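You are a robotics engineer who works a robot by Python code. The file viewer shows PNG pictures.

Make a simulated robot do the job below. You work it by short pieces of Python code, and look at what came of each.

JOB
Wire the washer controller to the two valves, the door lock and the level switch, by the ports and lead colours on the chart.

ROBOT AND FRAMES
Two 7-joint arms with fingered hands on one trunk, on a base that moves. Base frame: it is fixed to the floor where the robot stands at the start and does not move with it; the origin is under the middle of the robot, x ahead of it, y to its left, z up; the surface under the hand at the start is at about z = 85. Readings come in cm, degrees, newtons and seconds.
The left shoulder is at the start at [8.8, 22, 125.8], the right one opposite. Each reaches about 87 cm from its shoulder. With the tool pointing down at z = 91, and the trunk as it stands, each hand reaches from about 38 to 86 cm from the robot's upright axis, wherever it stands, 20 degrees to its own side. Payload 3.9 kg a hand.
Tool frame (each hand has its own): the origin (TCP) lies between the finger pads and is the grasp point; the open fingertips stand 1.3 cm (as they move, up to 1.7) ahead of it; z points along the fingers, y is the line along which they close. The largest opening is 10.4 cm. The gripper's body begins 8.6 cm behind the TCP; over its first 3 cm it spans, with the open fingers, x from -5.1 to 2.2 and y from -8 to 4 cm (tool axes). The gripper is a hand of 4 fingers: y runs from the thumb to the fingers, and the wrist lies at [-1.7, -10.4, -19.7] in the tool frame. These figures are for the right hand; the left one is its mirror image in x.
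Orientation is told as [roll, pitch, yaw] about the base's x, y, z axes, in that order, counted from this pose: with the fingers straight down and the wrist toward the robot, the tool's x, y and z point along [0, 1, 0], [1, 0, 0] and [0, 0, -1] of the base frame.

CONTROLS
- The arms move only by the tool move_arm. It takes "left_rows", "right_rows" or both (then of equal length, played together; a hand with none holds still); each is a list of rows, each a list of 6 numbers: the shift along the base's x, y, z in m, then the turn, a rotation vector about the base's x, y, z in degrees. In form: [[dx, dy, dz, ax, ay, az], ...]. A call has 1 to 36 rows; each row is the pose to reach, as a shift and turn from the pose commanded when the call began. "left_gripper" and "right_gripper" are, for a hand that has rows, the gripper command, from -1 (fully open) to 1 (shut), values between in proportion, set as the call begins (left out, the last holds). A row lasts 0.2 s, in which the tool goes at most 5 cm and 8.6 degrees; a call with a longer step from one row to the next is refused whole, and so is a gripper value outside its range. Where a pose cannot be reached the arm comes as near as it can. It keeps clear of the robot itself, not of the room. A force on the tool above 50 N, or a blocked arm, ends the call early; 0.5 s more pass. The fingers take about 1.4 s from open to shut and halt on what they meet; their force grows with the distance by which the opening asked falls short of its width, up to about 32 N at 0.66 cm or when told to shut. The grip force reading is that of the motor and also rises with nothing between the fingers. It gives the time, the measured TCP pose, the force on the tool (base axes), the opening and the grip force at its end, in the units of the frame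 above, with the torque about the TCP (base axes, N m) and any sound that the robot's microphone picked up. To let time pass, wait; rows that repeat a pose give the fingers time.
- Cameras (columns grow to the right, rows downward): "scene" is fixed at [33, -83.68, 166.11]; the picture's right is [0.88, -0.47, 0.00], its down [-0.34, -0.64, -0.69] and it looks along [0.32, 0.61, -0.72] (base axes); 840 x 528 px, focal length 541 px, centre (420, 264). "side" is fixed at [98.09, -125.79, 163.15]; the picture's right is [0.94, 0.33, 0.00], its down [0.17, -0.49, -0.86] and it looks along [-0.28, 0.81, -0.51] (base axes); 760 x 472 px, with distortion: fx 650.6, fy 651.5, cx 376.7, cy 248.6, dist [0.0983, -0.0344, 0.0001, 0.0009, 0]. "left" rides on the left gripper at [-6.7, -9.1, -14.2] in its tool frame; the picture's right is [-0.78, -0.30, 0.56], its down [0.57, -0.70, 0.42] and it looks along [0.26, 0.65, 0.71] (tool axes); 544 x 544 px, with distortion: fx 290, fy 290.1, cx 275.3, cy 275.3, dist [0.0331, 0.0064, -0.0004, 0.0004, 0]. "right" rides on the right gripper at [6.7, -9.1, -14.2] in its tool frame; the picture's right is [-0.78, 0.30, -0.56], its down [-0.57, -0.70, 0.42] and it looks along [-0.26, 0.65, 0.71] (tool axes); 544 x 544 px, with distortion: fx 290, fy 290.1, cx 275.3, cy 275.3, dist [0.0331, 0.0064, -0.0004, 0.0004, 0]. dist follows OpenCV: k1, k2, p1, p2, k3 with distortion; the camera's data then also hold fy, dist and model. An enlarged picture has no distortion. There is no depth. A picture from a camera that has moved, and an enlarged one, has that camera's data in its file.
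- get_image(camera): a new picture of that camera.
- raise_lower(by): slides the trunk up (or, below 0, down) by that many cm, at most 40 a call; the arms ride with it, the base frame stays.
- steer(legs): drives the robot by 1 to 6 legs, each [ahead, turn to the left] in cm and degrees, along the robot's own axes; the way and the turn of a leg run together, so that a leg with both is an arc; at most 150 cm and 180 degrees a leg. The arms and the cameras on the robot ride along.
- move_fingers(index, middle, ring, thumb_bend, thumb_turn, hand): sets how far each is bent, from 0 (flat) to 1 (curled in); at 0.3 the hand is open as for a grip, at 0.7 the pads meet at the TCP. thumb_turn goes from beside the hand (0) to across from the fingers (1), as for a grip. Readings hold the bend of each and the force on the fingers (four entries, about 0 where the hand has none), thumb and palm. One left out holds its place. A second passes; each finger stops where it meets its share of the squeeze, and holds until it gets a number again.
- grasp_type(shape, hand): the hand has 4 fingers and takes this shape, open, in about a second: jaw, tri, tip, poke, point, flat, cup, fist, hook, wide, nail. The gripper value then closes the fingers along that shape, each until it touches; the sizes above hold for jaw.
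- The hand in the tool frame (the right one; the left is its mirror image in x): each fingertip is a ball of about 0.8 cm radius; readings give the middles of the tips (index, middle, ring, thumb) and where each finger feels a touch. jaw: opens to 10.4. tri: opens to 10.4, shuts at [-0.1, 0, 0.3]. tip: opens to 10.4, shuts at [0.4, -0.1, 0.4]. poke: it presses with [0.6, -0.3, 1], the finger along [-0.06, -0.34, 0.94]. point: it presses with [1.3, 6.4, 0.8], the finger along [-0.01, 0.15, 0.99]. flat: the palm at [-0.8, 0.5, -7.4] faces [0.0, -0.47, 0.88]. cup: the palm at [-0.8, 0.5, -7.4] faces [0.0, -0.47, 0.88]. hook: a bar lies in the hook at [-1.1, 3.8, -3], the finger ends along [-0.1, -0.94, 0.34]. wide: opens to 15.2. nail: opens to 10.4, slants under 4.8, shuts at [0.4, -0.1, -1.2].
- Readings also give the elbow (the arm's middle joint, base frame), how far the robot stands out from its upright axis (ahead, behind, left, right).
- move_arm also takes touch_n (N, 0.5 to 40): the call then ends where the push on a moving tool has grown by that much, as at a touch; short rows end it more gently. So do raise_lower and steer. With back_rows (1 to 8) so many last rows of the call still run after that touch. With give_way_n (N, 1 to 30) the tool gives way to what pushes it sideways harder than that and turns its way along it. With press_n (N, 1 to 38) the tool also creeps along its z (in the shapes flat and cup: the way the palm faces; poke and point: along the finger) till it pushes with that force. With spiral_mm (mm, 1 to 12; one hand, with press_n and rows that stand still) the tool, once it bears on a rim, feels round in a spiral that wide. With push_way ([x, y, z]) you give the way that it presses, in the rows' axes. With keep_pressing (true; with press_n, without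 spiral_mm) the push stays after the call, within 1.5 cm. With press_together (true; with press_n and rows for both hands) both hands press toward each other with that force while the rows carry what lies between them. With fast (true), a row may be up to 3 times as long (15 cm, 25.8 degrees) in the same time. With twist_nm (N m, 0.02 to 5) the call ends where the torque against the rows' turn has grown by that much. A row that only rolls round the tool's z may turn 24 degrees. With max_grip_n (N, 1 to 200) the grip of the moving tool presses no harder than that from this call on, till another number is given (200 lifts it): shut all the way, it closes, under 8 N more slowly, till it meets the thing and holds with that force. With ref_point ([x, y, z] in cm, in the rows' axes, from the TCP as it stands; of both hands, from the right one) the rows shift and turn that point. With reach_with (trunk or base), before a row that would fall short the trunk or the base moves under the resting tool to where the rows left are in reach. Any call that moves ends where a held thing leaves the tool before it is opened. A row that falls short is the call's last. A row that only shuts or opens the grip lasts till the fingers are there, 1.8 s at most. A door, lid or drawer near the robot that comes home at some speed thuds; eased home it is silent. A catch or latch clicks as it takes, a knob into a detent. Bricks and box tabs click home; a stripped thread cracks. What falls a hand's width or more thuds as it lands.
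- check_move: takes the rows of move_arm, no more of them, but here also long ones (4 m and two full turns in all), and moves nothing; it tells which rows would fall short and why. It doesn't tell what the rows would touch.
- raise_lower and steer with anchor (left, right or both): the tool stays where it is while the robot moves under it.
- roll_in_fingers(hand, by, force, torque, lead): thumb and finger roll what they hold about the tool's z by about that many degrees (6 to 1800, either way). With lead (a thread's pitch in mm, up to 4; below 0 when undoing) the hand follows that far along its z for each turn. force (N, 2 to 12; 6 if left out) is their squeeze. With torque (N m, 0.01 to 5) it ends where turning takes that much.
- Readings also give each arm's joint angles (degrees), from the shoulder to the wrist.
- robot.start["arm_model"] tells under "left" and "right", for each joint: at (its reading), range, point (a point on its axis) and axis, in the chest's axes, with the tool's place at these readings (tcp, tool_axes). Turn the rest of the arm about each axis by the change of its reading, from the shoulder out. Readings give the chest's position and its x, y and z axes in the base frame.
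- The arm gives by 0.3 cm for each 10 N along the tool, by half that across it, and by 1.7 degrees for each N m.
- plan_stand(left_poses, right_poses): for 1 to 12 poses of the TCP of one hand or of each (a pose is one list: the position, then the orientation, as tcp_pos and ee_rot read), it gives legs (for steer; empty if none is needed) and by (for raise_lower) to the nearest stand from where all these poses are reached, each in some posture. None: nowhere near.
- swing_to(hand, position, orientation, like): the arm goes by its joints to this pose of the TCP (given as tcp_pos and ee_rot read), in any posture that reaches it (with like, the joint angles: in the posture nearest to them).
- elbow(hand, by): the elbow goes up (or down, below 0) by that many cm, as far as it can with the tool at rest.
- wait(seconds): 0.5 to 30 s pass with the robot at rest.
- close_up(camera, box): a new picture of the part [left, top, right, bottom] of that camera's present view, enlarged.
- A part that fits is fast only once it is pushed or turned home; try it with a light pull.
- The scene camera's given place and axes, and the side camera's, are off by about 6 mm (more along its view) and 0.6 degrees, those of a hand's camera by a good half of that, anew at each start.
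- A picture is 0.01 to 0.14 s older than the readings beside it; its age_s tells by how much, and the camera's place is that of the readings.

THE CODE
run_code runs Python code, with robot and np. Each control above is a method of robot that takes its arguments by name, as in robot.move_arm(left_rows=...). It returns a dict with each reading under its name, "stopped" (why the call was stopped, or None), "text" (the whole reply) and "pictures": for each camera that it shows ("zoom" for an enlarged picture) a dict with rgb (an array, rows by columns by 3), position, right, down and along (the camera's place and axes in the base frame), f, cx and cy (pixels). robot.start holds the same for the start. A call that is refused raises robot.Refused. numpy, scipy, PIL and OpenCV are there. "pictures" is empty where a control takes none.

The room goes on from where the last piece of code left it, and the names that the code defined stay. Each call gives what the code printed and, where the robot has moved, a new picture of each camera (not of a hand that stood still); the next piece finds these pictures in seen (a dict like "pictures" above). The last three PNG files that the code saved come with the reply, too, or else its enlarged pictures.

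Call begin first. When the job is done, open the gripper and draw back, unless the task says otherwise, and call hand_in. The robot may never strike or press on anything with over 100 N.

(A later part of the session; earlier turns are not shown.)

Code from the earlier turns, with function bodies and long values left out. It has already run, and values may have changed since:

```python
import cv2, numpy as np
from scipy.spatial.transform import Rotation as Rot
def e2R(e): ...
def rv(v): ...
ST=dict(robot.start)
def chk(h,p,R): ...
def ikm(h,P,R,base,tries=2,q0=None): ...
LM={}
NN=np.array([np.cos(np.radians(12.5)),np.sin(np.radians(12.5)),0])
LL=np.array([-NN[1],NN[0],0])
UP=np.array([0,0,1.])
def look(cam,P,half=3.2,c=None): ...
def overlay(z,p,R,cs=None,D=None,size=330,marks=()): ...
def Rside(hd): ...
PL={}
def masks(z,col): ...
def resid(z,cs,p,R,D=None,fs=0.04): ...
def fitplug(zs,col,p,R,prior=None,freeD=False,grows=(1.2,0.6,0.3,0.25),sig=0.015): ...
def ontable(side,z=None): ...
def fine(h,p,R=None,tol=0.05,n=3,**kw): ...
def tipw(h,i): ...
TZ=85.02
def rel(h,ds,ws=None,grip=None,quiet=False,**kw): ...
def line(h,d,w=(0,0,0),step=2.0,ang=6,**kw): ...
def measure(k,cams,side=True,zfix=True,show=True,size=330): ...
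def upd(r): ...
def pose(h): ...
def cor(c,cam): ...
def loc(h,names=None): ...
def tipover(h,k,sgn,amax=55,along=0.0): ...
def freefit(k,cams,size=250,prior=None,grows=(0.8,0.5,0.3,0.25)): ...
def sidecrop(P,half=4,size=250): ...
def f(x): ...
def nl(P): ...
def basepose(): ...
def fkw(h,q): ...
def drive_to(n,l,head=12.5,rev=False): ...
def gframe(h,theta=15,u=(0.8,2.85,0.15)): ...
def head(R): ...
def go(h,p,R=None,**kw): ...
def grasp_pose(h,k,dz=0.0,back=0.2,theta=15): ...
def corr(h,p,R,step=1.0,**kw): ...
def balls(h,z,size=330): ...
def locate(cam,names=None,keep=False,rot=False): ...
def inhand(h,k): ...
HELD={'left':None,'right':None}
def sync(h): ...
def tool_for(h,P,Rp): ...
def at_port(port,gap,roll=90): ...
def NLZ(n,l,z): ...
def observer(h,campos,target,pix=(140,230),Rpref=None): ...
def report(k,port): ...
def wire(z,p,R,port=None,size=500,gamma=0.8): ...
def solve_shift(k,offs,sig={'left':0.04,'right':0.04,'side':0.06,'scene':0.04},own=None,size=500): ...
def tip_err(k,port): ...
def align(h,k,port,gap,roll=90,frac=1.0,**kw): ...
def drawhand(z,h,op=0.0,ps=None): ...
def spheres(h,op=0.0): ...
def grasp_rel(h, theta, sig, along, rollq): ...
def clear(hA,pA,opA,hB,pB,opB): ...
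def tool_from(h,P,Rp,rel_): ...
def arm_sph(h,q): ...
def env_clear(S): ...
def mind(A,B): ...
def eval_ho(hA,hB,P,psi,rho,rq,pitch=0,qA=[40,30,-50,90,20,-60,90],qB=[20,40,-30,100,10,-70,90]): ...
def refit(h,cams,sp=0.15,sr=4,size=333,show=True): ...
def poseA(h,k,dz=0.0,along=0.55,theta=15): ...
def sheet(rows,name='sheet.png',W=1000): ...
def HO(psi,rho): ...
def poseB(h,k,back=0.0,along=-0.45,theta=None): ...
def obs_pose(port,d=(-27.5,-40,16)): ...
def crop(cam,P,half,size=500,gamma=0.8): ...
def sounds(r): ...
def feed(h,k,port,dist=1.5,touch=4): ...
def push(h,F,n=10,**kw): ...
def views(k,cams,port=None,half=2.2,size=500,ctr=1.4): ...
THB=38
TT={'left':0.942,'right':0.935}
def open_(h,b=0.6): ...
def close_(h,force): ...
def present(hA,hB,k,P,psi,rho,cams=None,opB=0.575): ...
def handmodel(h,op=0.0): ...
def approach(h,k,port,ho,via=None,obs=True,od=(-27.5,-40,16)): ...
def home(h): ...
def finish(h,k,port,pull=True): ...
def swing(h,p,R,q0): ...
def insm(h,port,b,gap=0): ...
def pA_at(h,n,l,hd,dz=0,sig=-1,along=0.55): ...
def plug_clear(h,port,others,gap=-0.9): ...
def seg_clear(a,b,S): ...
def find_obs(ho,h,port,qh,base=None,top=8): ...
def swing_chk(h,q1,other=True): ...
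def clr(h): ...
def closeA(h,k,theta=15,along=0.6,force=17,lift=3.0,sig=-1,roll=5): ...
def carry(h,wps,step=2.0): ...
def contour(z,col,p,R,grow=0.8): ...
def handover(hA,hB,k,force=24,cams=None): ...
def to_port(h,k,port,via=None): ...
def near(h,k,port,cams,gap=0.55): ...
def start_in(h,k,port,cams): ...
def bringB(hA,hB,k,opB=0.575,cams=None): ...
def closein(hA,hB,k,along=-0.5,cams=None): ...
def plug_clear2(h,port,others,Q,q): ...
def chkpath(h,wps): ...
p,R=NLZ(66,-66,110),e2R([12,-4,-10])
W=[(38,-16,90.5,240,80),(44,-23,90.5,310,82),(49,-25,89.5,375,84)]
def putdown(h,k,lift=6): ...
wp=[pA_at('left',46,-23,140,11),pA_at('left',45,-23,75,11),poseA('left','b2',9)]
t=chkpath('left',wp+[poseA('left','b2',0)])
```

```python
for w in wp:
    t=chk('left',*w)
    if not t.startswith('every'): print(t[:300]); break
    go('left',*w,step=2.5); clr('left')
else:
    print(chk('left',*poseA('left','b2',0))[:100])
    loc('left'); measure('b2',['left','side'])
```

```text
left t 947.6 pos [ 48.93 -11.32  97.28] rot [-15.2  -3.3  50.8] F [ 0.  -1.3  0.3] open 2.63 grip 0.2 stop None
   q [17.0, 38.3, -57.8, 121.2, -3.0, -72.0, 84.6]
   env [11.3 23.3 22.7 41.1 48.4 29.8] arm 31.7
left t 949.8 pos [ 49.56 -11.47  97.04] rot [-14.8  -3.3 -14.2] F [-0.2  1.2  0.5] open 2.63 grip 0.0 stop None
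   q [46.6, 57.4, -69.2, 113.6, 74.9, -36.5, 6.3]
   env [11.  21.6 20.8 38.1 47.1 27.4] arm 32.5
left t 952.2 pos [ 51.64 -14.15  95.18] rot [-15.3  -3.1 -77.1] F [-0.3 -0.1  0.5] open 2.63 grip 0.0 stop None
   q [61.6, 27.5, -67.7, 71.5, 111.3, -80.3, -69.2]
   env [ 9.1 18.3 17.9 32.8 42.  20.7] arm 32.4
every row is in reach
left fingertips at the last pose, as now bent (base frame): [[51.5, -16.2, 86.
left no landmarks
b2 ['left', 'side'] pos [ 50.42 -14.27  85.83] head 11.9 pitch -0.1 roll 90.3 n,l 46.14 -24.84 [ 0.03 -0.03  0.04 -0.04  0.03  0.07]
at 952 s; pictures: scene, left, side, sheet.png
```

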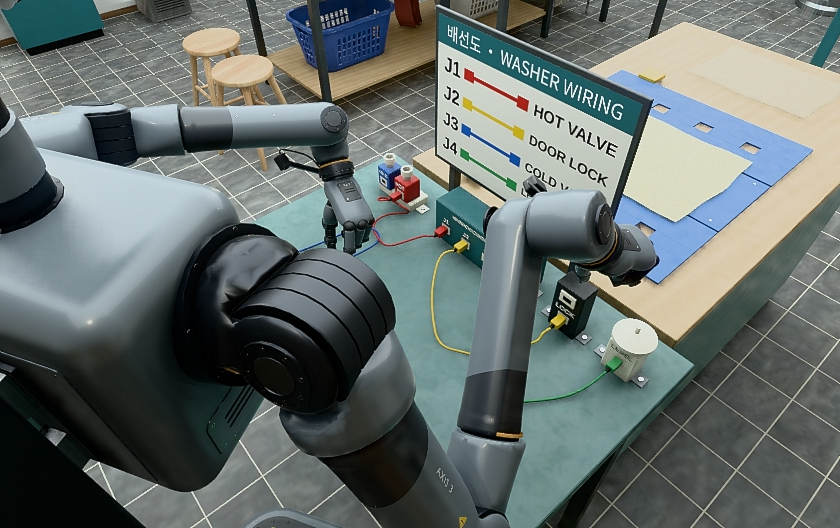

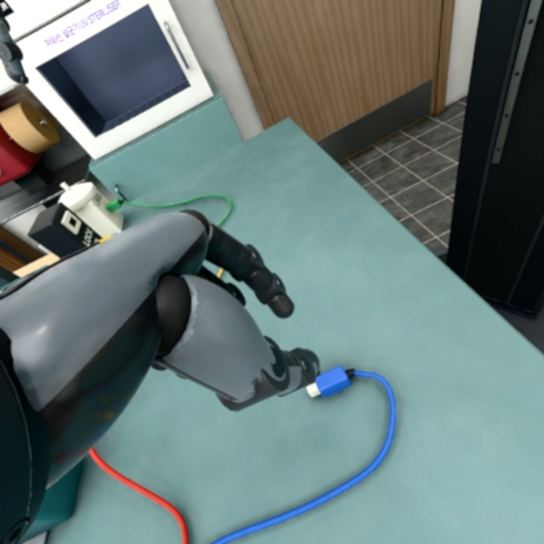

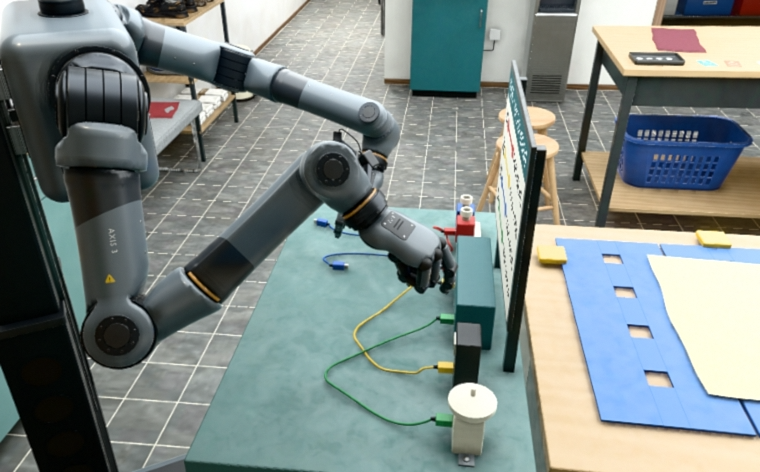

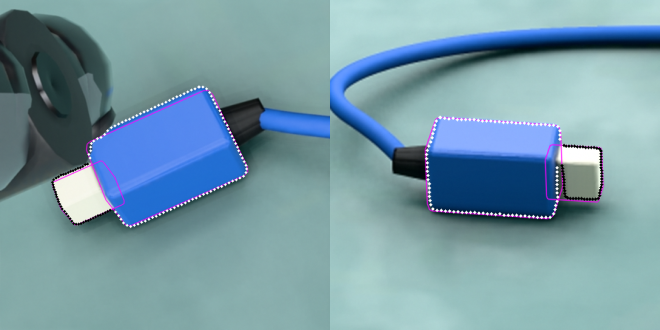

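```python
measure('b2',['left'],show=False)
go('left',*poseA('left','b2',3),step=1.5,touch_n=4); clr('left')
ok=closeA('left','b2',along=0.7); print(ok)
if ok:
    k_,q_,Q_=HELD['left']; HELD['left']=(k_,q_,Q_@rv([8,0,0]))
    refit('left',['left','side'],sp=0.3,sr=8)
    print('A tips in plug frame',[PL['b2'][1].T@(tipw('left',i)-PL['b2'][0]) for i in(0,3)])
    for (n,l) in((54,-36),(54,-41)):
        for psi in(104,115):
            print(n,l,end=' '); eval_ho('left','right',NLZ(n,l,96),psi,45,-90,qA=[30,10,-60,70,-60,-60,130])
```

```text
b2 ['left'] pos [ 50.46 -14.32  85.82] head 11.8 pitch -0.0 roll 90.3 n,l 46.16 -24.9 [-0. -0.  0.]
left t 955.1 pos [ 51.89 -14.24  88.96] rot [-15.1  -3.  -77.4] F [ 0.5 -0.8  0. ] open 2.63 grip 0.1 stop None
   q [58.4, 20.2, -68.7, 59.5, 108.0, -79.1, -76.9]
   env [ 2.9 16.6 15.2 32.4 41.6 20.6] arm 32.4
left t 956.6 pos [ 52.   -14.16  86.87] rot [-14.8   1.9 -77.3] F [-0.5 -0.1  0.3] open 2.63 grip 0.0 stop None
touch stopped in row 10 [[-0.36, 2.13, 1.24], None, None, None] z -0.37203680547246165
pre [-0.75, 1.65, 0.38] [-0.82, -1.93, 0.31] 1.96 [0.1, 0.1, 0.1, 0.0, 0.0, 0.0]
left closed [11.2, 0.0, 0.0, 0.1, 11.2, 0.0] [-0.78, 1.79, 0.41] [-0.67, -0.54, 0.07] [0.62, 1.0, 1.0, 0.67, 0.98] 0.93
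left t 963.9 pos [ 52.12 -14.25  89.31] rot [-14.7   1.9 -77.3] F [ 0.8  0.  -0.3] open 0.93 grip 10.5 stop None
[11.0, 0.0, 0.0, 0.0, 11.2, 0.1]
True
b2 pos [ 50.64 -14.76  88.99] head 3.7 pitch 0.4 roll 109.7 [ 0.01  0.01 -0.   -0.02 -0.    0.  ]
in hand [-1.42  0.17  0.7 ]
A tips in plug frame [array([0.95, 0.56, 1.37]), array([ 0.9 ,  0.25, -1.05])]
54 -36 psi 104 rho 45 rq -90 m 30 25 [ 26.  31. -72.  87. -90. -29. 142.] [  1.  41. -23. 119.  48. -73.  91.] env 8.9 8.4 arm 14.5
54 -36 psi 115 rho 45 rq -90 m 46 29 [ 18.  25. -69.  88. -81. -38. 126.] [  7.  45. -25. 115.  58. -73.  81.] env 8.9 8.4 arm 14.5
54 -41 psi 104 rho 45 rq -90 m 39 21 [ 23.  24. -72.  86. -87. -30. 133.] [ -7.  41. -14. 123.  51. -75.  85.] env 8.9 8.4 arm 14.5
54 -41 psi 115 rho 45 rq -90 m 42 25 [ 18.  19. -73.  85. -80. -42. 122.] [ -0.  49. -19. 119.  62. -72.  76.] env 8.9 8.4 arm 14.5
at 964 s; pictures: scene, left, side, sheet.png
```

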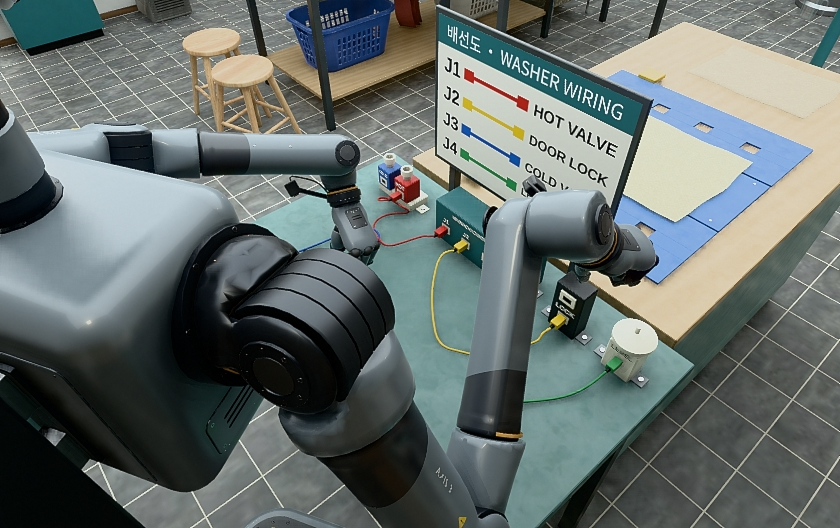

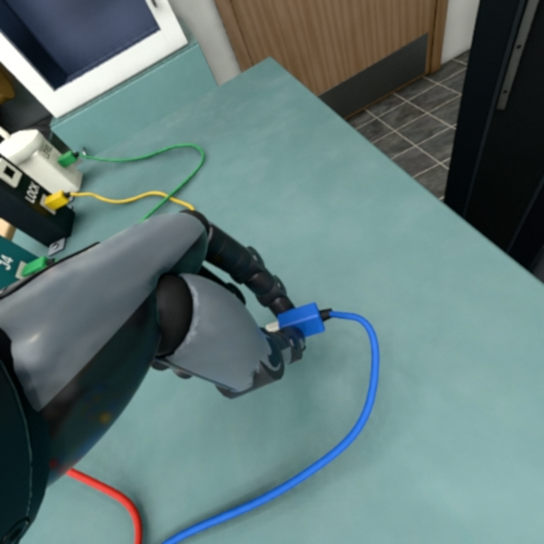

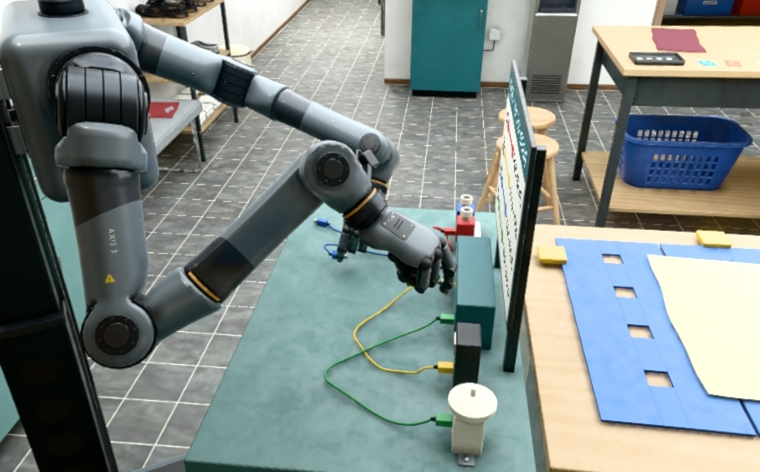

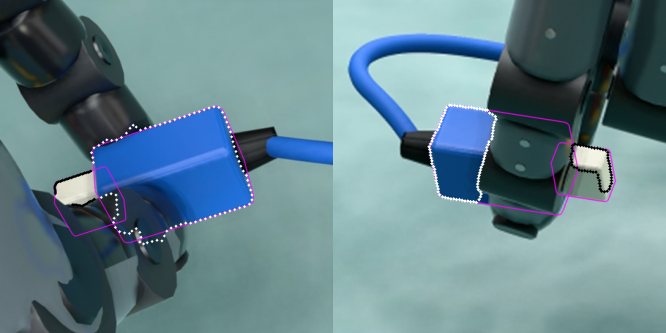

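```python
line('left',UP*4,step=1.5)
if carry('left',[(49,-28,95,60,108),(52,-35,96,110,105),(54,-38,97,110,50)]):
    NONOSE={'left','right'}
    bringB('left','right','b2')
```

```text
left t 964.9 pos [ 52.1  -14.15  93.33] rot [-14.9   2.  -77.3] F [-0.1 -0.2 -0.2] open 0.93 grip 10.7 stop None
left t 967.7 pos [ 54.24 -15.3   95.27] rot [-14.3  -0.3 -20.9] F [ 0.1 -0.4 -0.6] open 0.93 grip 11.1 stop None
   q [51.8, 44.0, -71.6, 102.6, 76.8, -42.1, 1.5]
   env [ 9.2 16.6 17.7 31.7 40.7 22.9] arm 32.4
left t 971.2 pos [ 57.56 -21.71  96.3 ] rot [-15.2  -2.5  28.7] F [ 0.7  0.1 -0.1] open 0.93 grip 10.3 stop None
   q [31.6, 26.8, -68.2, 108.9, 7.0, -63.9, 74.8]
   env [10.2 16.3 21.8 27.  35.9 23.2] arm 24.0
left t 974.2 pos [ 59.85 -24.05  96.86] rot [-28.7 -56.7  37.1] F [ 0.4  0.3 -0.2] open 0.91 grip 10.9 stop None
   q [18.2, 22.4, -70.2, 81.6, -99.6, -45.5, 146.3]
   env [ 7.6 16.9 24.6 24.6 32.9 24.1] arm 29.1
every row is in reach
right t 977.5 pos [ 69.76 -28.13 103.63] rot [35.3 47.5 17.3] F [ 0.1  0.4 -0.6] open 3.86 grip 0.1 stop None
   q [12.6, 30.8, 0.4, 107.8, 58.8, -101.1, 72.3]
   env [16.2  8.7 26.8  8.9 17.4  7.4] arm 8.8
right t 981.1 pos [ 63.45 -26.76  98.37] rot [36.  47.5 17.6] F [ 0.  -0.5  0. ] open 3.86 grip 0.1 stop None
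   q [3.9, 26.2, -6.4, 113.9, 51.5, -94.2, 74.3]
   env [11.   9.1 25.4 11.5 19.7 13.3] arm 1.2
left ['rL', 'rR', 'yR', 'gR', 'COLD', 'J3'] offset [ 0.06 -0.03  0.02] res 0.09
right ['J3'] offset [ 0.1  -0.06  0.02] res 0.0
b2 pos [ 60.99 -25.16  97.27] head 110.4 pitch -2.7 roll 45.5 [-0.01  0.01  0.02  0.02 -0.02 -0.01 -0.03  0.   -0.01]
in hand [-1.33  0.48  0.73]
[[0.93, 2.44, 0.42], [-1.05, -0.69, -5.64], [-3.04, -0.89, -6.2], [0.85, -2.97, 0.34]] [10.5, 0.0, 0.0, 0.0, 10.5, 0.0]
A tips in plug frame [array([0.87, 0.43, 1.11]), array([ 0.74,  0.31, -1.33])]
-0.45 [0.53, 0.45, 0.48, 0.82]
-0.55 [0.6, 0.53, 0.57, 0.92]
at 981 s; pictures: scene, right, left, side, sheet.png
```

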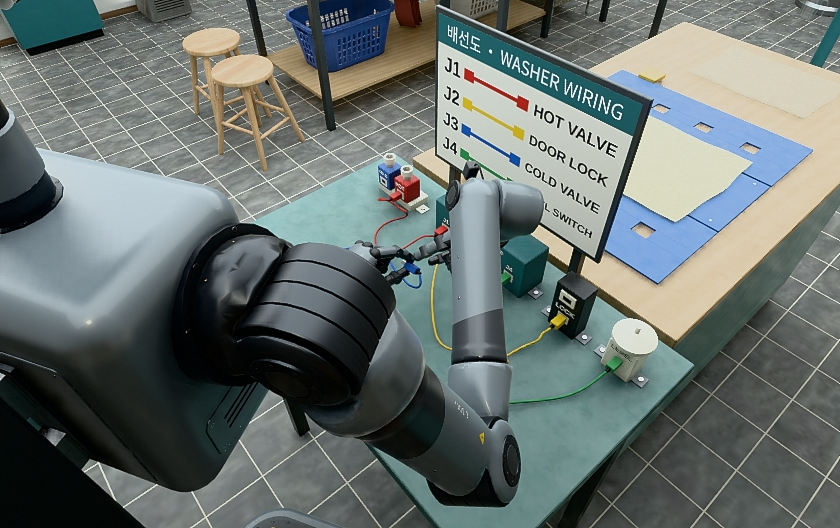

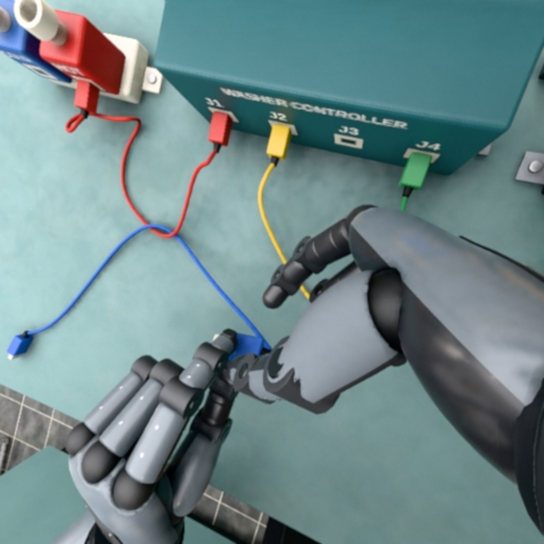

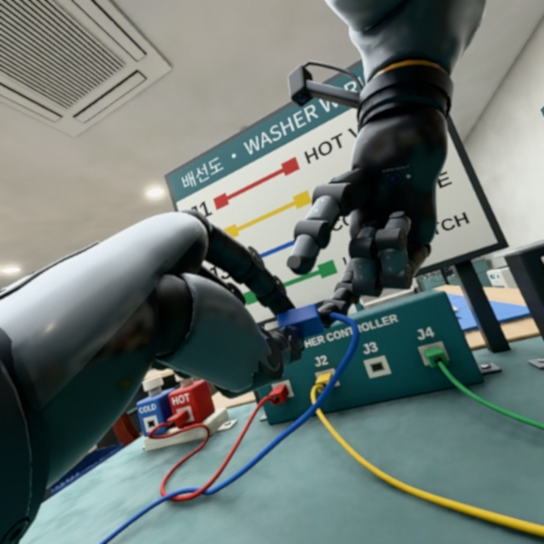

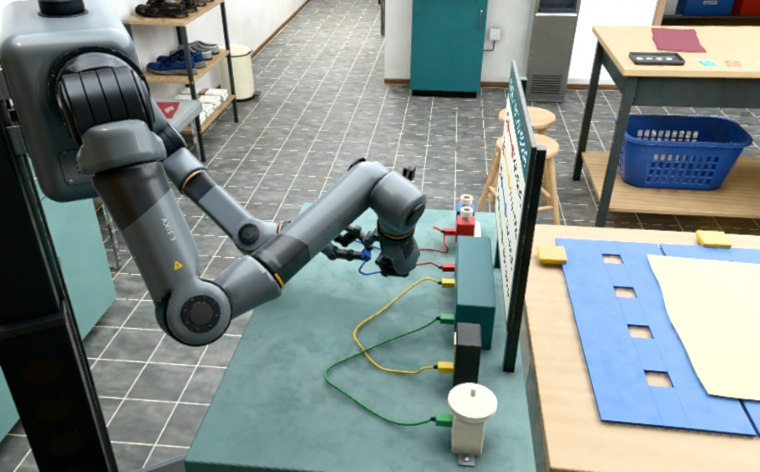

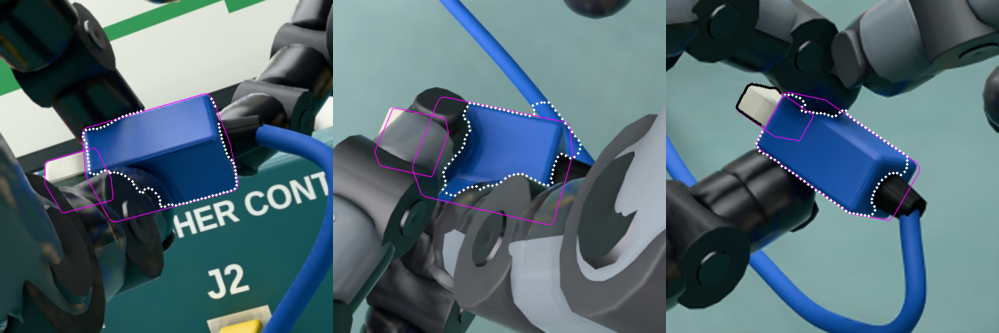

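```python
e=closein('left','right','b2',-0.48)
```

```text
[(0.55, 1, 11), (0.47, 1, 11), (0.51, 1, 11), (0.85, 1, 11)]
right t 983.3 pos [ 61.38 -26.35  96.99] rot [39.6 42.9 20.1] F [ 0.6  0.1 -0.4] open 3.86 grip 0.0 stop None
None [10.5, 0.1, 0.1, 0.1, 10.6, 0.1]
left ['rL', 'rR', 'yR', 'gR', 'COLD', 'J3'] offset [ 0.07 -0.02  0.01] res 0.09
right ['COLD', 'J3'] offset [0.05 0.23 0.06] res 0.02
err in plug frame [0.22 0.01 0.17] [ 0.09  0.08 -0.02]
at 983 s; pictures: scene, right, side, sheet.png
```

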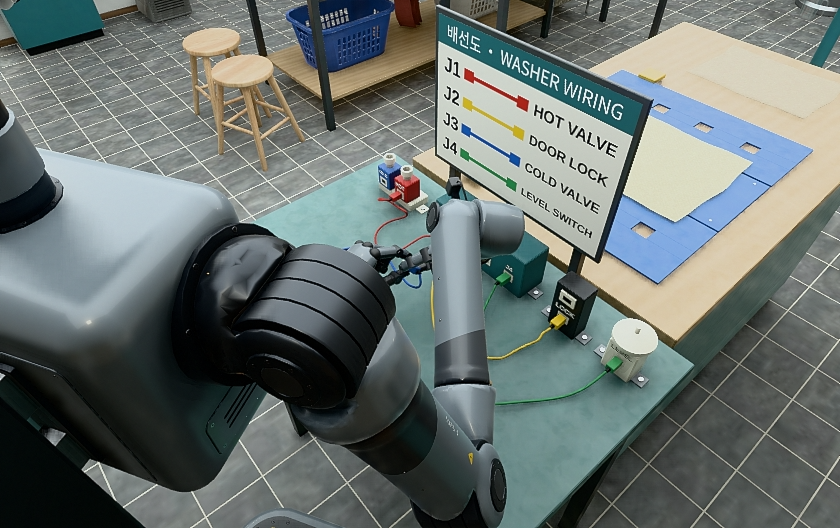

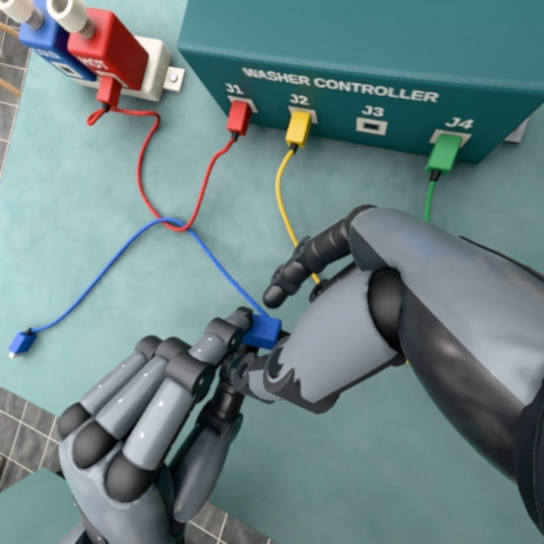

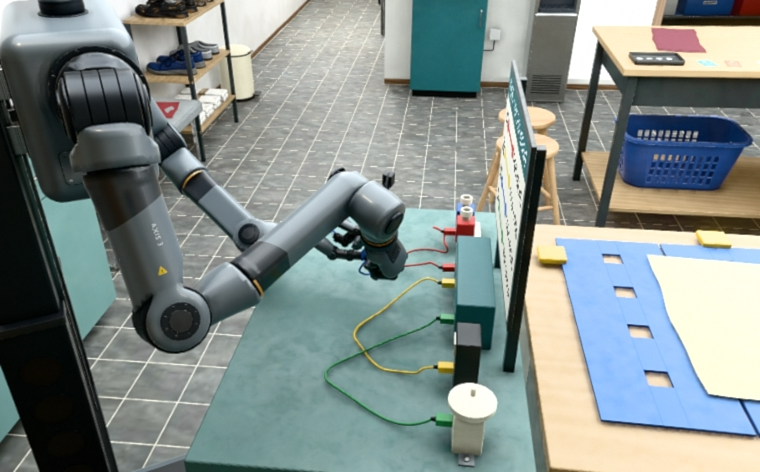

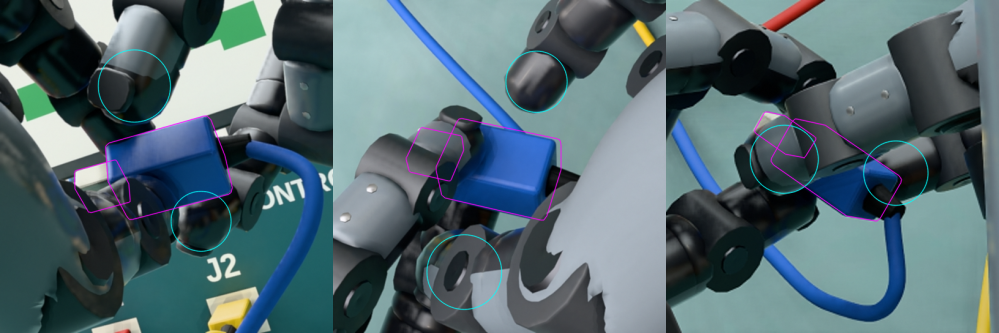

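```python
line('right',PL['b2'][1]@(-e*0.9),touch_n=3)
NONOSE={'left'}
ok=handover('left','right','b2',cams=['right','left','scene']); print(ok)
```

```text
right t 983.8 pos [ 61.16 -26.5   96.93] rot [39.5 42.9 20.1] F [-1.1  0.1 -0.9] open 3.86 grip 0.2 stop None
[0.82, 1.92, 0.39] [0.9, -2.27, 0.35] [0.0, 0.0, 0.0, 0.0, 0.0, 0.0]
right closed [13.0, 0.0, 0.0, 0.0, 18.2, 0.0] [0.85, 1.82, 0.45] [0.73, -0.84, 0.17] [0.62, 1.0, 1.0, 0.68, 0.97] 1.14
[-3.9, -0.1, 4.3] | A [10.7, 0.0, 0.0, 0.0, 10.4, 0.0]
right [15.5, 0.1, 0.0, 0.1, 15.3, 0.0] 2.96 None
left t 990.8 pos [ 54.33 -20.87  99.48] rot [-28.8 -56.5  36.8] F [0.9 0.2 0.2] open 2.95 grip 0.0 stop None
right [15.5, 0.0, 0.1, 0.0, 15.3, 0.0] [0.9, 1.86, 0.35] [0.88, -0.67, 0.09]
left ['rL', 'rR', 'yL', 'yR', 'bR', 'gR', 'COLD', 'J3'] offset [-0.03  0.    0.1 ] res 0.09
right ['COLD', 'J3'] offset [-0.02  0.04  0.07] res 0.02
b2 pos [ 61.49 -24.99  96.78] head 118.1 pitch -8.8 roll 50.1 [-0.02  0.02  0.01  0.01 -0.01  0.    0.   -0.02 -0.02]
in hand [1.2  0.68 0.49]
tips in plug frame [array([-0.54, -1.08,  0.07]), array([-0.18,  1.44, -0.09])]
True
at 991 s; pictures: scene, right, left, side, sheet.png
```

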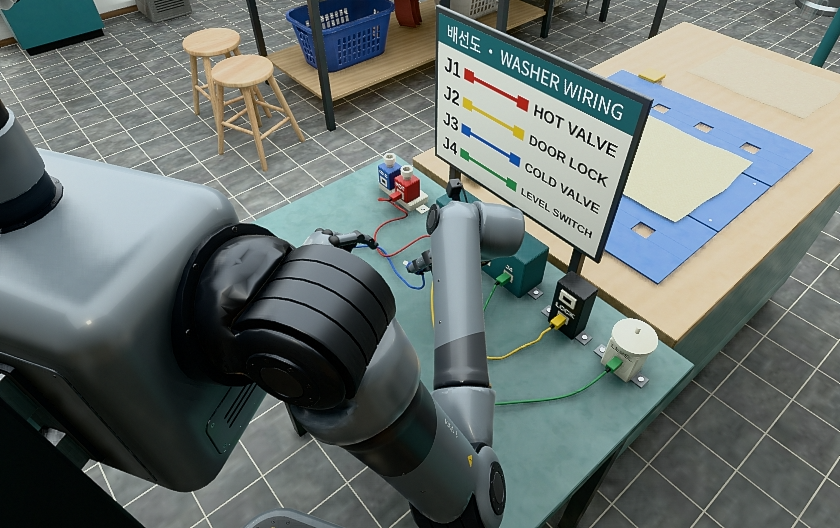

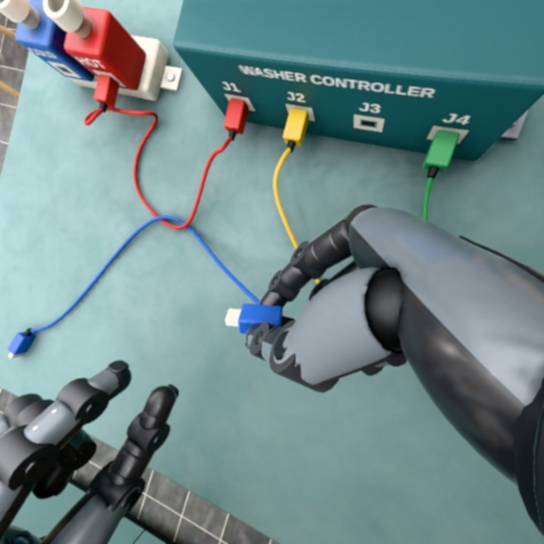

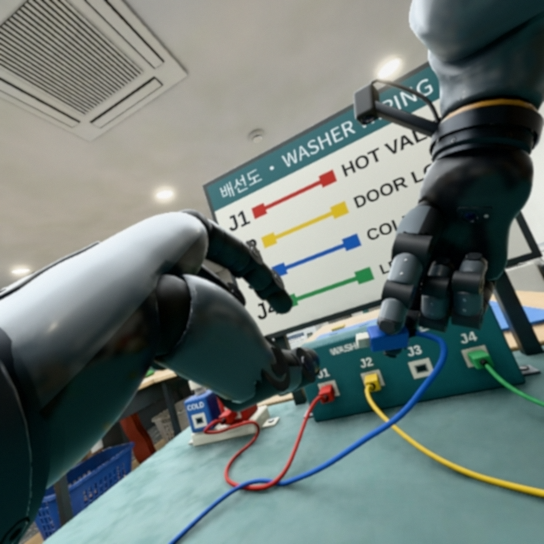

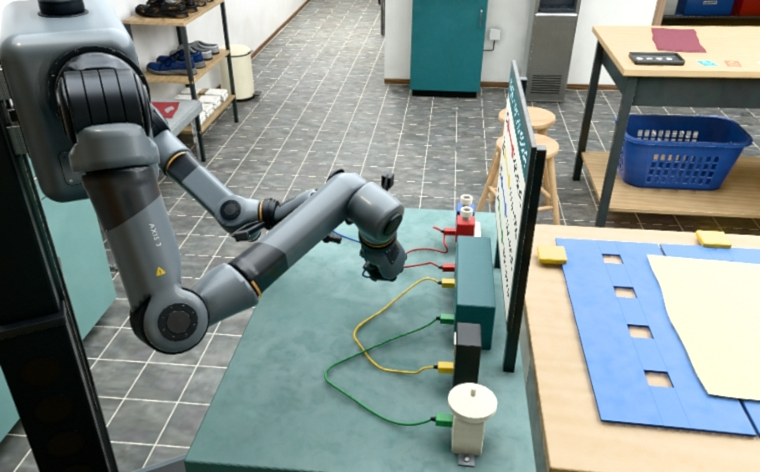

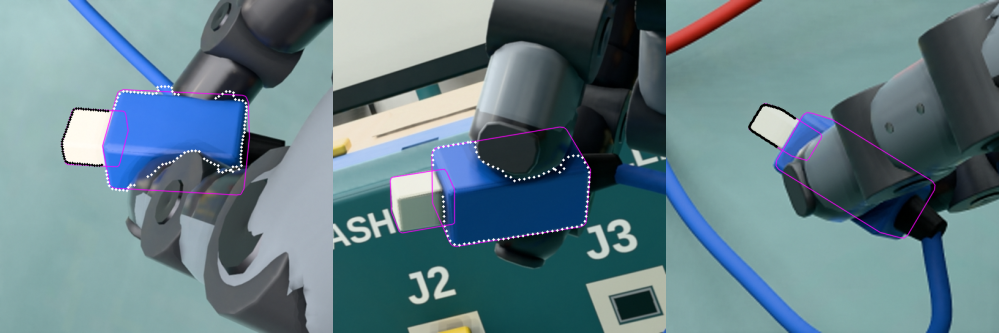

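```python
NONOSE=set()
wp=[pA_at('left',46,-22,125,17),pA_at('left',42,-3,160,18)]
t=chkpath('left',wp); print(t)
if t.startswith('every'):
    for w in wp: go('left',*w,step=2.5); clr('left')
b=basepose()
for dh in(0,8,14,20):
    bb=b.copy(); bb[2]+=dh
    for gap in(6,-0.9):
        p,R=tool_for('right',*at_port('J3',gap,0)); m,qh=ikm('right',p+UP*(3 if gap>0 else 0),R,bb,q0=[22,-7,-18,57,-50,-93,158]); print(dh,gap,round(m),qh.round(0))
print(plug_clear2('right','J3',['J2','J4'],HELD['right'][2],HELD['right'][1]),plug_clear('right','J3',['J1']))
```

```text
every row is in reach
left t 992.9 pos [ 48.8  -10.24 102.79] rot [-14.9  -3.1  36.1] F [-0.2  0.3  1. ] open 2.95 grip 0.1 stop None
   q [32.5, 56.2, -62.0, 129.8, 17.8, -62.3, 81.2]
   env [17.  25.  24.  42.1 51.  29.4] arm 17.5
left t 994.8 pos [ 40.64   6.77 104.09] rot [-15.2  -2.9  70.4] F [ 0.  -0.1 -0.8] open 2.95 grip 0.0 stop None
   q [22.2, 69.9, -47.1, 127.4, 19.2, -68.2, 100.0]
   env [18.3 36.9 29.1 57.  65.2 38.9] arm 32.6
0 6 5 [  24.  -17.   -9.   51.  -62. -107.  167.]
0 -0.9 -1 [ 43. -20.  33.  26. -88. -91. 172.]
8 6 7 [  18.  -16.   -1.   61.  -66. -107.  163.]
8 -0.9 3 [ 32. -12.  14.  40. -69. -97. 169.]
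14 6 8 [  14.  -15.    4.   68.  -68. -106.  161.]
14 -0.9 7 [ 26. -11.  17.  49. -69. -97. 165.]
20 6 9 [  10.  -14.    9.   74.  -69. -106.  159.]
20 -0.9 10 [ 22.  -9.  22.  57. -70. -97. 162.]
{('J2', 0.9): (-0.0, 9, 5), ('J4', 0.9): (2.8, 0, 5), ('J2', 2.6): (-0.4, 10, 4), ('J4', 2.6): (2.3, 1, 5)} ({'J1': 4.3}, array([ 2.8,  0.4, 10.9, 13.6, 24.3,  7.9]))
at 995 s; pictures: scene, left, side
```

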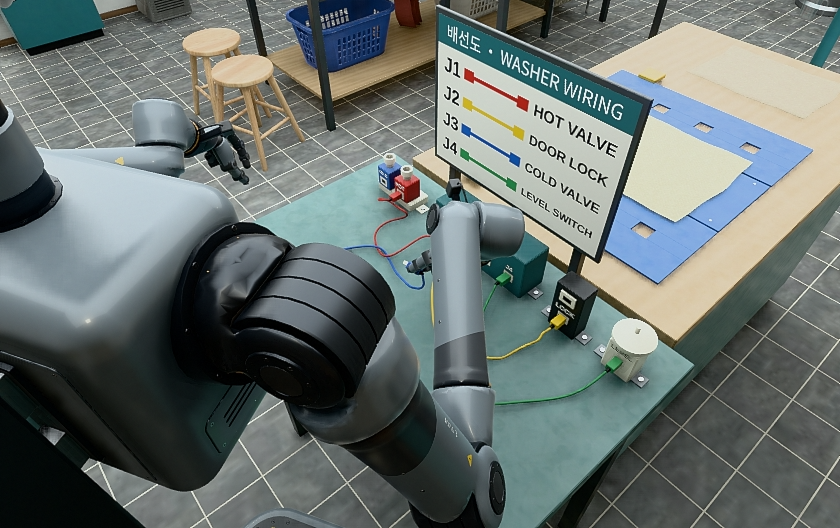

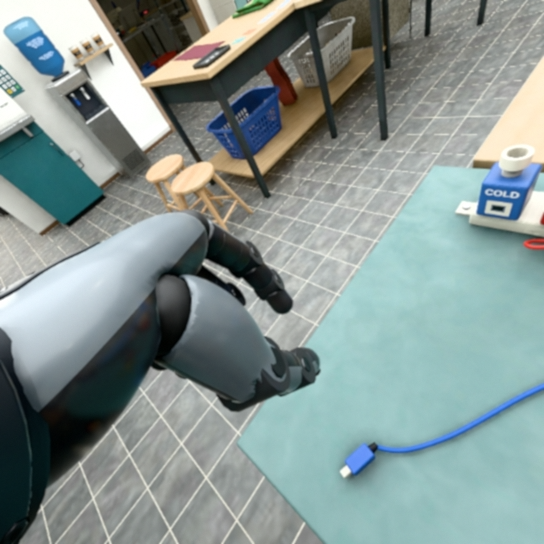

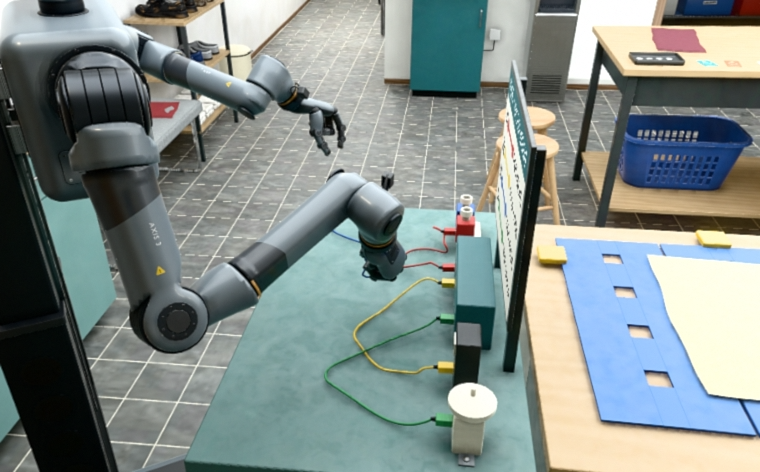

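```python
A=grasp_rel('right',THB,1,-0.45,0); k_,q_,Q_=HELD['right']
print('dev in plug frame',np.degrees(Rot.from_matrix(A[1]@Q_).as_rotvec()), q_, -A[1].T@A[0], ST['right_bend'],ST['right_fingertips'])
def pc3(h,port,others,roll=0,gap=-0.9):
    p,R=tool_for(h,*at_port(port,gap,roll)); a,ra,ia=spheres(h,None); W=p+a@R.T; out={}
    for o in others:
        X=np.stack([(W-LM[o])@NN,(W-LM[o])@LL,(W-LM[o])[:,2]],1)
        d1=np.linalg.norm(np.maximum(np.abs(X-[-1.3,0,0])-[1.3,0.8,0.64],0),axis=1)-ra
        d2=np.linalg.norm(np.maximum(np.abs(X-[-4,0,0])-[1.5,0,0],0),axis=1)-ra-0.35
        out[o]=(round(float(d1.min()),2),int(ia[d1.argmin()]),round(float(d2.min()),2),int(ia[d2.argmin()]))
    return out
for roll in(-4,0,4): print(roll,pc3('right','J3',['J2','J4'],roll))
```

```text
dev in plug frame [5.48 1.76 9.88] [1.2  0.68 0.49] [ 1.13 -0.22  0.58] [0.61, 1.0, 1.0, 0.68, 0.97] [[0.9, 1.86, 0.35], [-1.05, -0.69, -5.64], [-3.04, -0.89, -6.2], [0.88, -0.67, 0.09]]
-4 {'J2': (0.15, 10, 0.16, 9), 'J4': (2.93, 1, 3.49, 1)}
0 {'J2': (0.38, 10, 0.56, 9), 'J4': (2.79, 1, 3.28, 0)}
4 {'J2': (0.62, 10, 0.95, 9), 'J4': (2.65, 1, 3.03, 0)}
at 995 s; pictures: none, as the robot has not moved
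```

```python
k='b2'; sync('right')
def poseA2(back,along=0.72,rq=-95):
    p,R=tool_from('left',*PL[k],grasp_rel('left',15,-1,along,rq)); d=PL[k][1][:,0]*0.6-R[:,2]*0.8; d/=np.linalg.norm(d); return p+d*back,R
open_('left',0.595); print(ST['left_fingertips'])
for al in(0.72,0.85): print(al,[(round(float(c[0]),2),int(c[1]),int(c[2])) for c in(clear('left',poseA2(bk,al),None,'right',pose('right'),None) for bk in(0,0.5,1,2,3))])
m,q=ikm('left',*poseA2(0),basepose(),q0=[18,22,-70,82,-99,-45,146]); print(round(m),q.round(0),env_clear(np.vstack(arm_sph('left',q))).round(1))
wp=[pA_at('left',46,-22,125,17),poseA2(8),poseA2(3)]
t=chkpath('left',wp); print(t)
if t.startswith('every'):
    for w in wp: go('left',*w,step=2.5 if w is not wp[-1] else 1.2,**({} if w is wp[0] else dict(touch_n=5))); clr('left')
    loc('left'); loc('right'); NONOSE={'left'}
    refit('right',['right','left','scene'],sp=0.15,sr=2)
```

```text
[[-0.93, 2.19, 0.44], [1.08, -0.73, -5.66], [3.03, -0.96, -6.09], [-0.74, -2.43, 0.34]]
0.72 [(0.98, 11, 11), (0.98, 11, 11), (1.07, 11, 11), (1.48, 11, 11), (2.11, 11, 11)]
0.85 [(1.03, 11, 11), (1.04, 11, 11), (1.15, 11, 11), (1.57, 11, 11), (2.21, 11, 11)]
42 [ 16.  19. -68.  89. -75. -41. 106.] [ 9.9 15.5 24.  23.7 32.4 22.7]
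every row is in reach
left t 997.9 pos [ 48.85 -10.27 103.27] rot [-14.8  -3.3  36.2] F [ 0.3 -0.1  1.4] open 3.13 grip 0.1 stop None
   q [32.6, 55.9, -61.8, 129.9, 17.7, -62.8, 81.1]
   env [17.2 25.  24.  42.  50.9 29.3] arm 17.4
left t 1003.3 pos [ 54.86 -20.99 101.54] rot [ -2.9 -47.2  19.6] F [0.6 0.  0.1] open 3.13 grip 0.0 stop None
   q [19.9, 36.1, -74.7, 107.8, -64.6, -49.2, 103.1]
   env [14.1 21.8 26.9 30.6 38.8 28. ] arm 5.6
left t 1005.6 pos [ 58.52 -22.69  98.86] rot [ -3.1 -47.5  19.8] F [0.  1.3 0.1] open 3.13 grip 0.0 stop None
   q [22.7, 27.9, -76.1, 97.1, -66.7, -49.1, 106.6]
   env [11.6 18.  25.  26.3 34.8 24.8] arm 1.5
left ['rL', 'rR', 'yR', 'bR', 'COLD'] offset [ 0.11 -0.02  0.21] res 0.04
right ['COLD', 'J3'] offset [-0.03  0.04  0.07] res 0.01
b2 pos [ 61.53 -24.98  96.79] head 117.7 pitch -8.4 roll 50.3 [-0.02  0.01  0.    0.01 -0.01  0.02 -0.01 -0.03 -0.03]
in hand [1.22 0.67 0.46]
at 1006 s; pictures: scene, left, side, sheet.png
```

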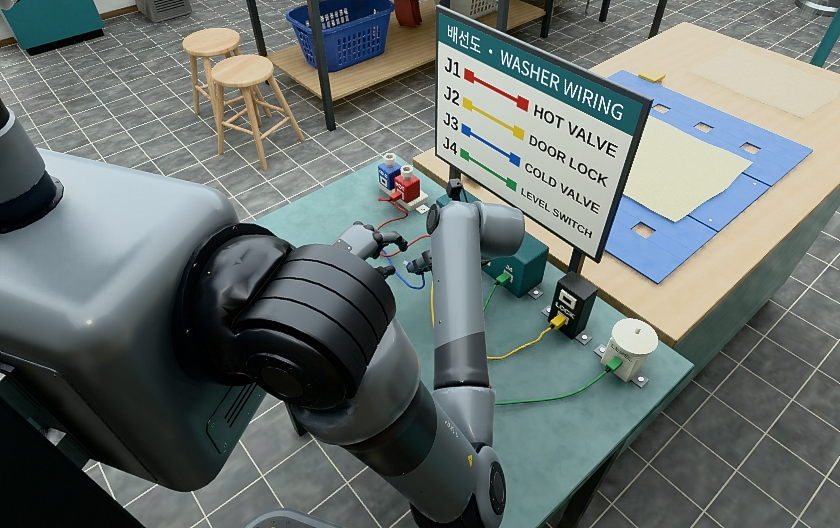

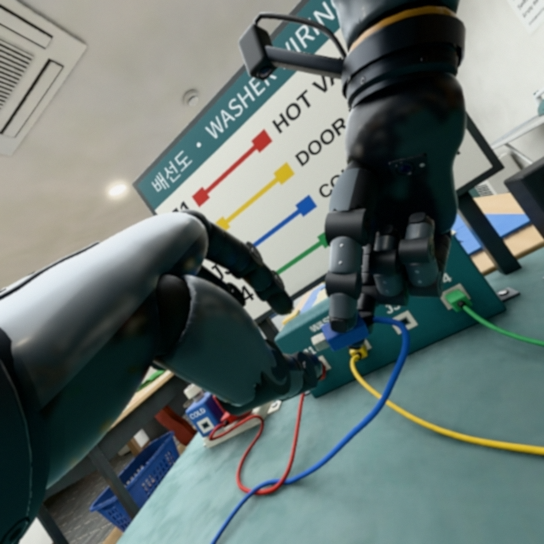

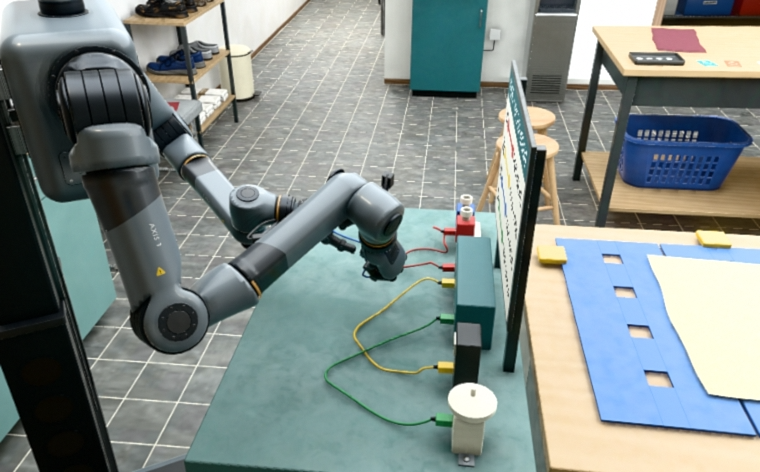

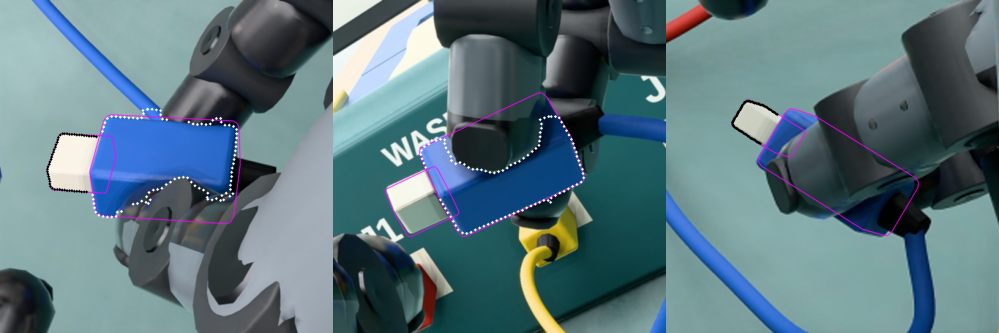

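```python
p,R=poseA2(0,0.75,-98); p=p+PL[k][1]@np.array([0,0.1,0.15])
r=corr('left',p,R,step=0.3,touch_n=3); print(ST['left_touch'],ST['right_finger forces'])
loc('left'); loc('right'); e=PL[k][1].T@(pose('left')[0]-p); print('err',e)
sheet([[overlay(balls('left',look(c,PL[k][0],4)),*PL[k],size=333) for c in('left','right','scene')]])
```

```text
left t 1008.0 pos [ 60.89 -23.51  97.37] rot [ -2.9 -50.3  18.6] F [-1.  -0.6 -0.1] open 3.13 grip 0.1 stop None
None [15.4, 0.0, 0.0, 0.0, 15.4, 0.1]
left ['rL', 'rR', 'yR', 'COLD', 'J3'] offset [ 0.08 -0.02  0.13] res 0.07
right ['COLD', 'J3'] offset [-0.03  0.04  0.07] res 0.01
err [0.05 0.03 0.12]
at 1008 s; pictures: scene, left, side, sheet.png
```

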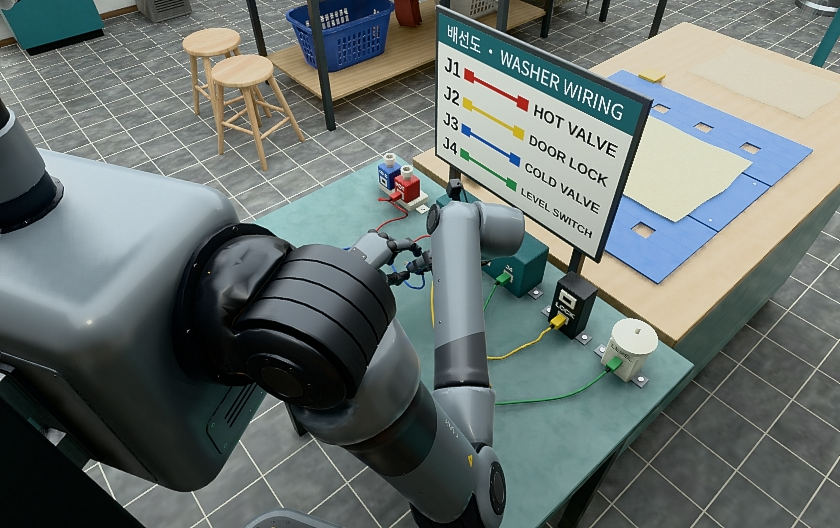

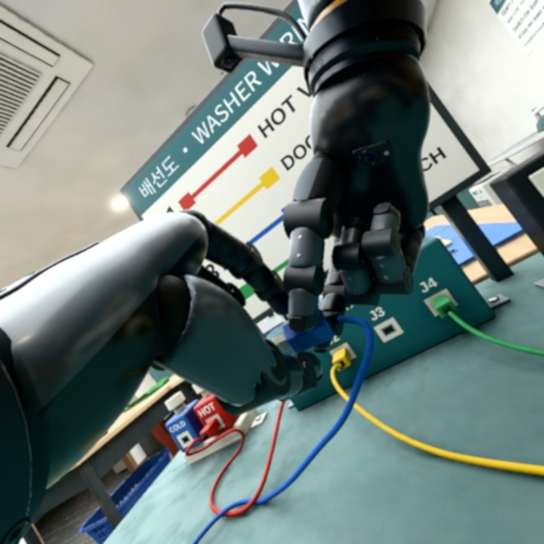

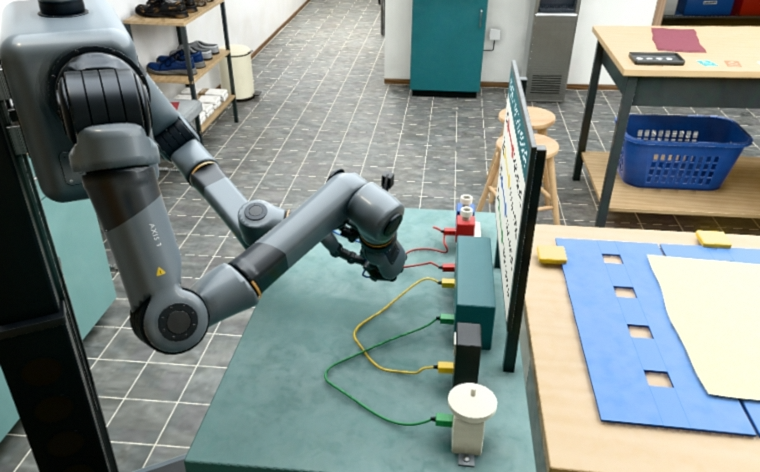

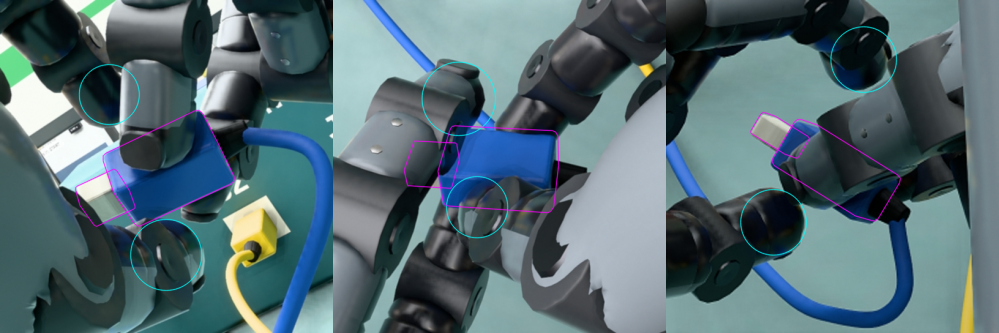

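```python
upd(robot.move_fingers(index=0.635,thumb_bend=0.62,hand='left')); print(ST['left_fingertips'][0],ST['left_fingertips'][3],ST['left_finger forces'])
close_('left',18); f=ST['left_finger forces']; print(ST['left_touch'],ST['right_finger forces'],ST['left_ft_force'])
if min(f[0],f[4])>6 and 0.75<ST['left_opening']<1.2:
    HELD['left']=(k,*inhand('left',k)); HELD['right']=None
    upd(robot.move_fingers(index=0.575,thumb_bend=0.6,hand='right')); print(ST['left_finger forces'],ST['right_touch'],ST['right_fingertips'])
    R=pose('right')[1]; d=R[:,2]*0.6-PL[k][1][:,2]*0.4; d/=np.linalg.norm(d)
    line('right',-d*3.5,step=0.4,touch_n=3)
    upd(robot.move_fingers(index=0.575,thumb_bend=0.555,thumb_turn=TT['right'],hand='right'))
    loc('left'); loc('right'); NONOSE={'left','right'}
    refit('left',['left','right','scene'],sp=0.25,sr=6)
    print('A tips in plug frame',[PL[k][1].T@(tipw('left',i)-PL[k][0]) for i in(0,3)],ST['left_finger forces'],ST['right_fingertips'])
    for al in(-0.45,-0.55): print(al,[round(float(clear('left',pose('left'),None,'right',poseB('right',k,bk,al),None)[0]),2) for bk in(0,0.5,1,2)])
```

```text
[-0.79, 1.63, 0.41] [-0.8, -2.0, 0.33] [0.0, 0.1, 0.0, 0.0, 0.1, 0.0]
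left closed [8.0, 0.1, 0.0, 0.0, 12.0, 0.0] [-0.83, 1.24, 0.18] [-0.7, -1.13, 0.24] [0.69, 1.0, 1.0, 0.66, 0.97] 0.96
[[-0.66, 0.69, 0.01], None, None, [-0.79, -0.76, 0.4]] [15.4, 0.0, 0.0, 0.0, 16.7, 0.1] [-1.9, 0.0, 0.3]
[10.4, 0.0, 0.1, 0.0, 10.5, 0.0] None [[0.93, 2.46, 0.39], [-1.05, -0.69, -5.64], [-3.04, -0.89, -6.2], [0.86, -2.31, 0.33]]
right t 1014.0 pos [ 63.88 -27.02  99.16] rot [39.7 42.9 19.8] F [ 0.  -0.9  0.8] open 3.31 grip 0.1 stop None
left ['rL', 'rR', 'yR', 'gR', 'COLD', 'J3'] offset [ 0.11 -0.02  0.12] res 0.08
right ['J3'] offset [0.03 0.05 0.02] res 0.0
b2 pos [ 61.77 -24.89  97.22] head 112.8 pitch -12.0 roll 49.3 [-0.   -0.    0.02 -0.02  0.03  0.01  0.   -0.05 -0.04]
in hand [-1.49  0.13  0.45]
A tips in plug frame [array([0.87, 0.21, 1.01]), array([ 0.64, -0.15, -1.29])] [10.5, 0.1, 0.0, 0.0, 10.5, 0.0] [[0.93, 2.46, 0.39], [-1.05, -0.69, -5.64], [-3.04, -0.89, -6.2], [0.84, -2.81, 0.36]]
-0.45 [0.59, 0.47, 0.46, 0.68]
-0.55 [0.66, 0.55, 0.54, 0.78]
at 1015 s; pictures: scene, right, left, side, sheet.png
```

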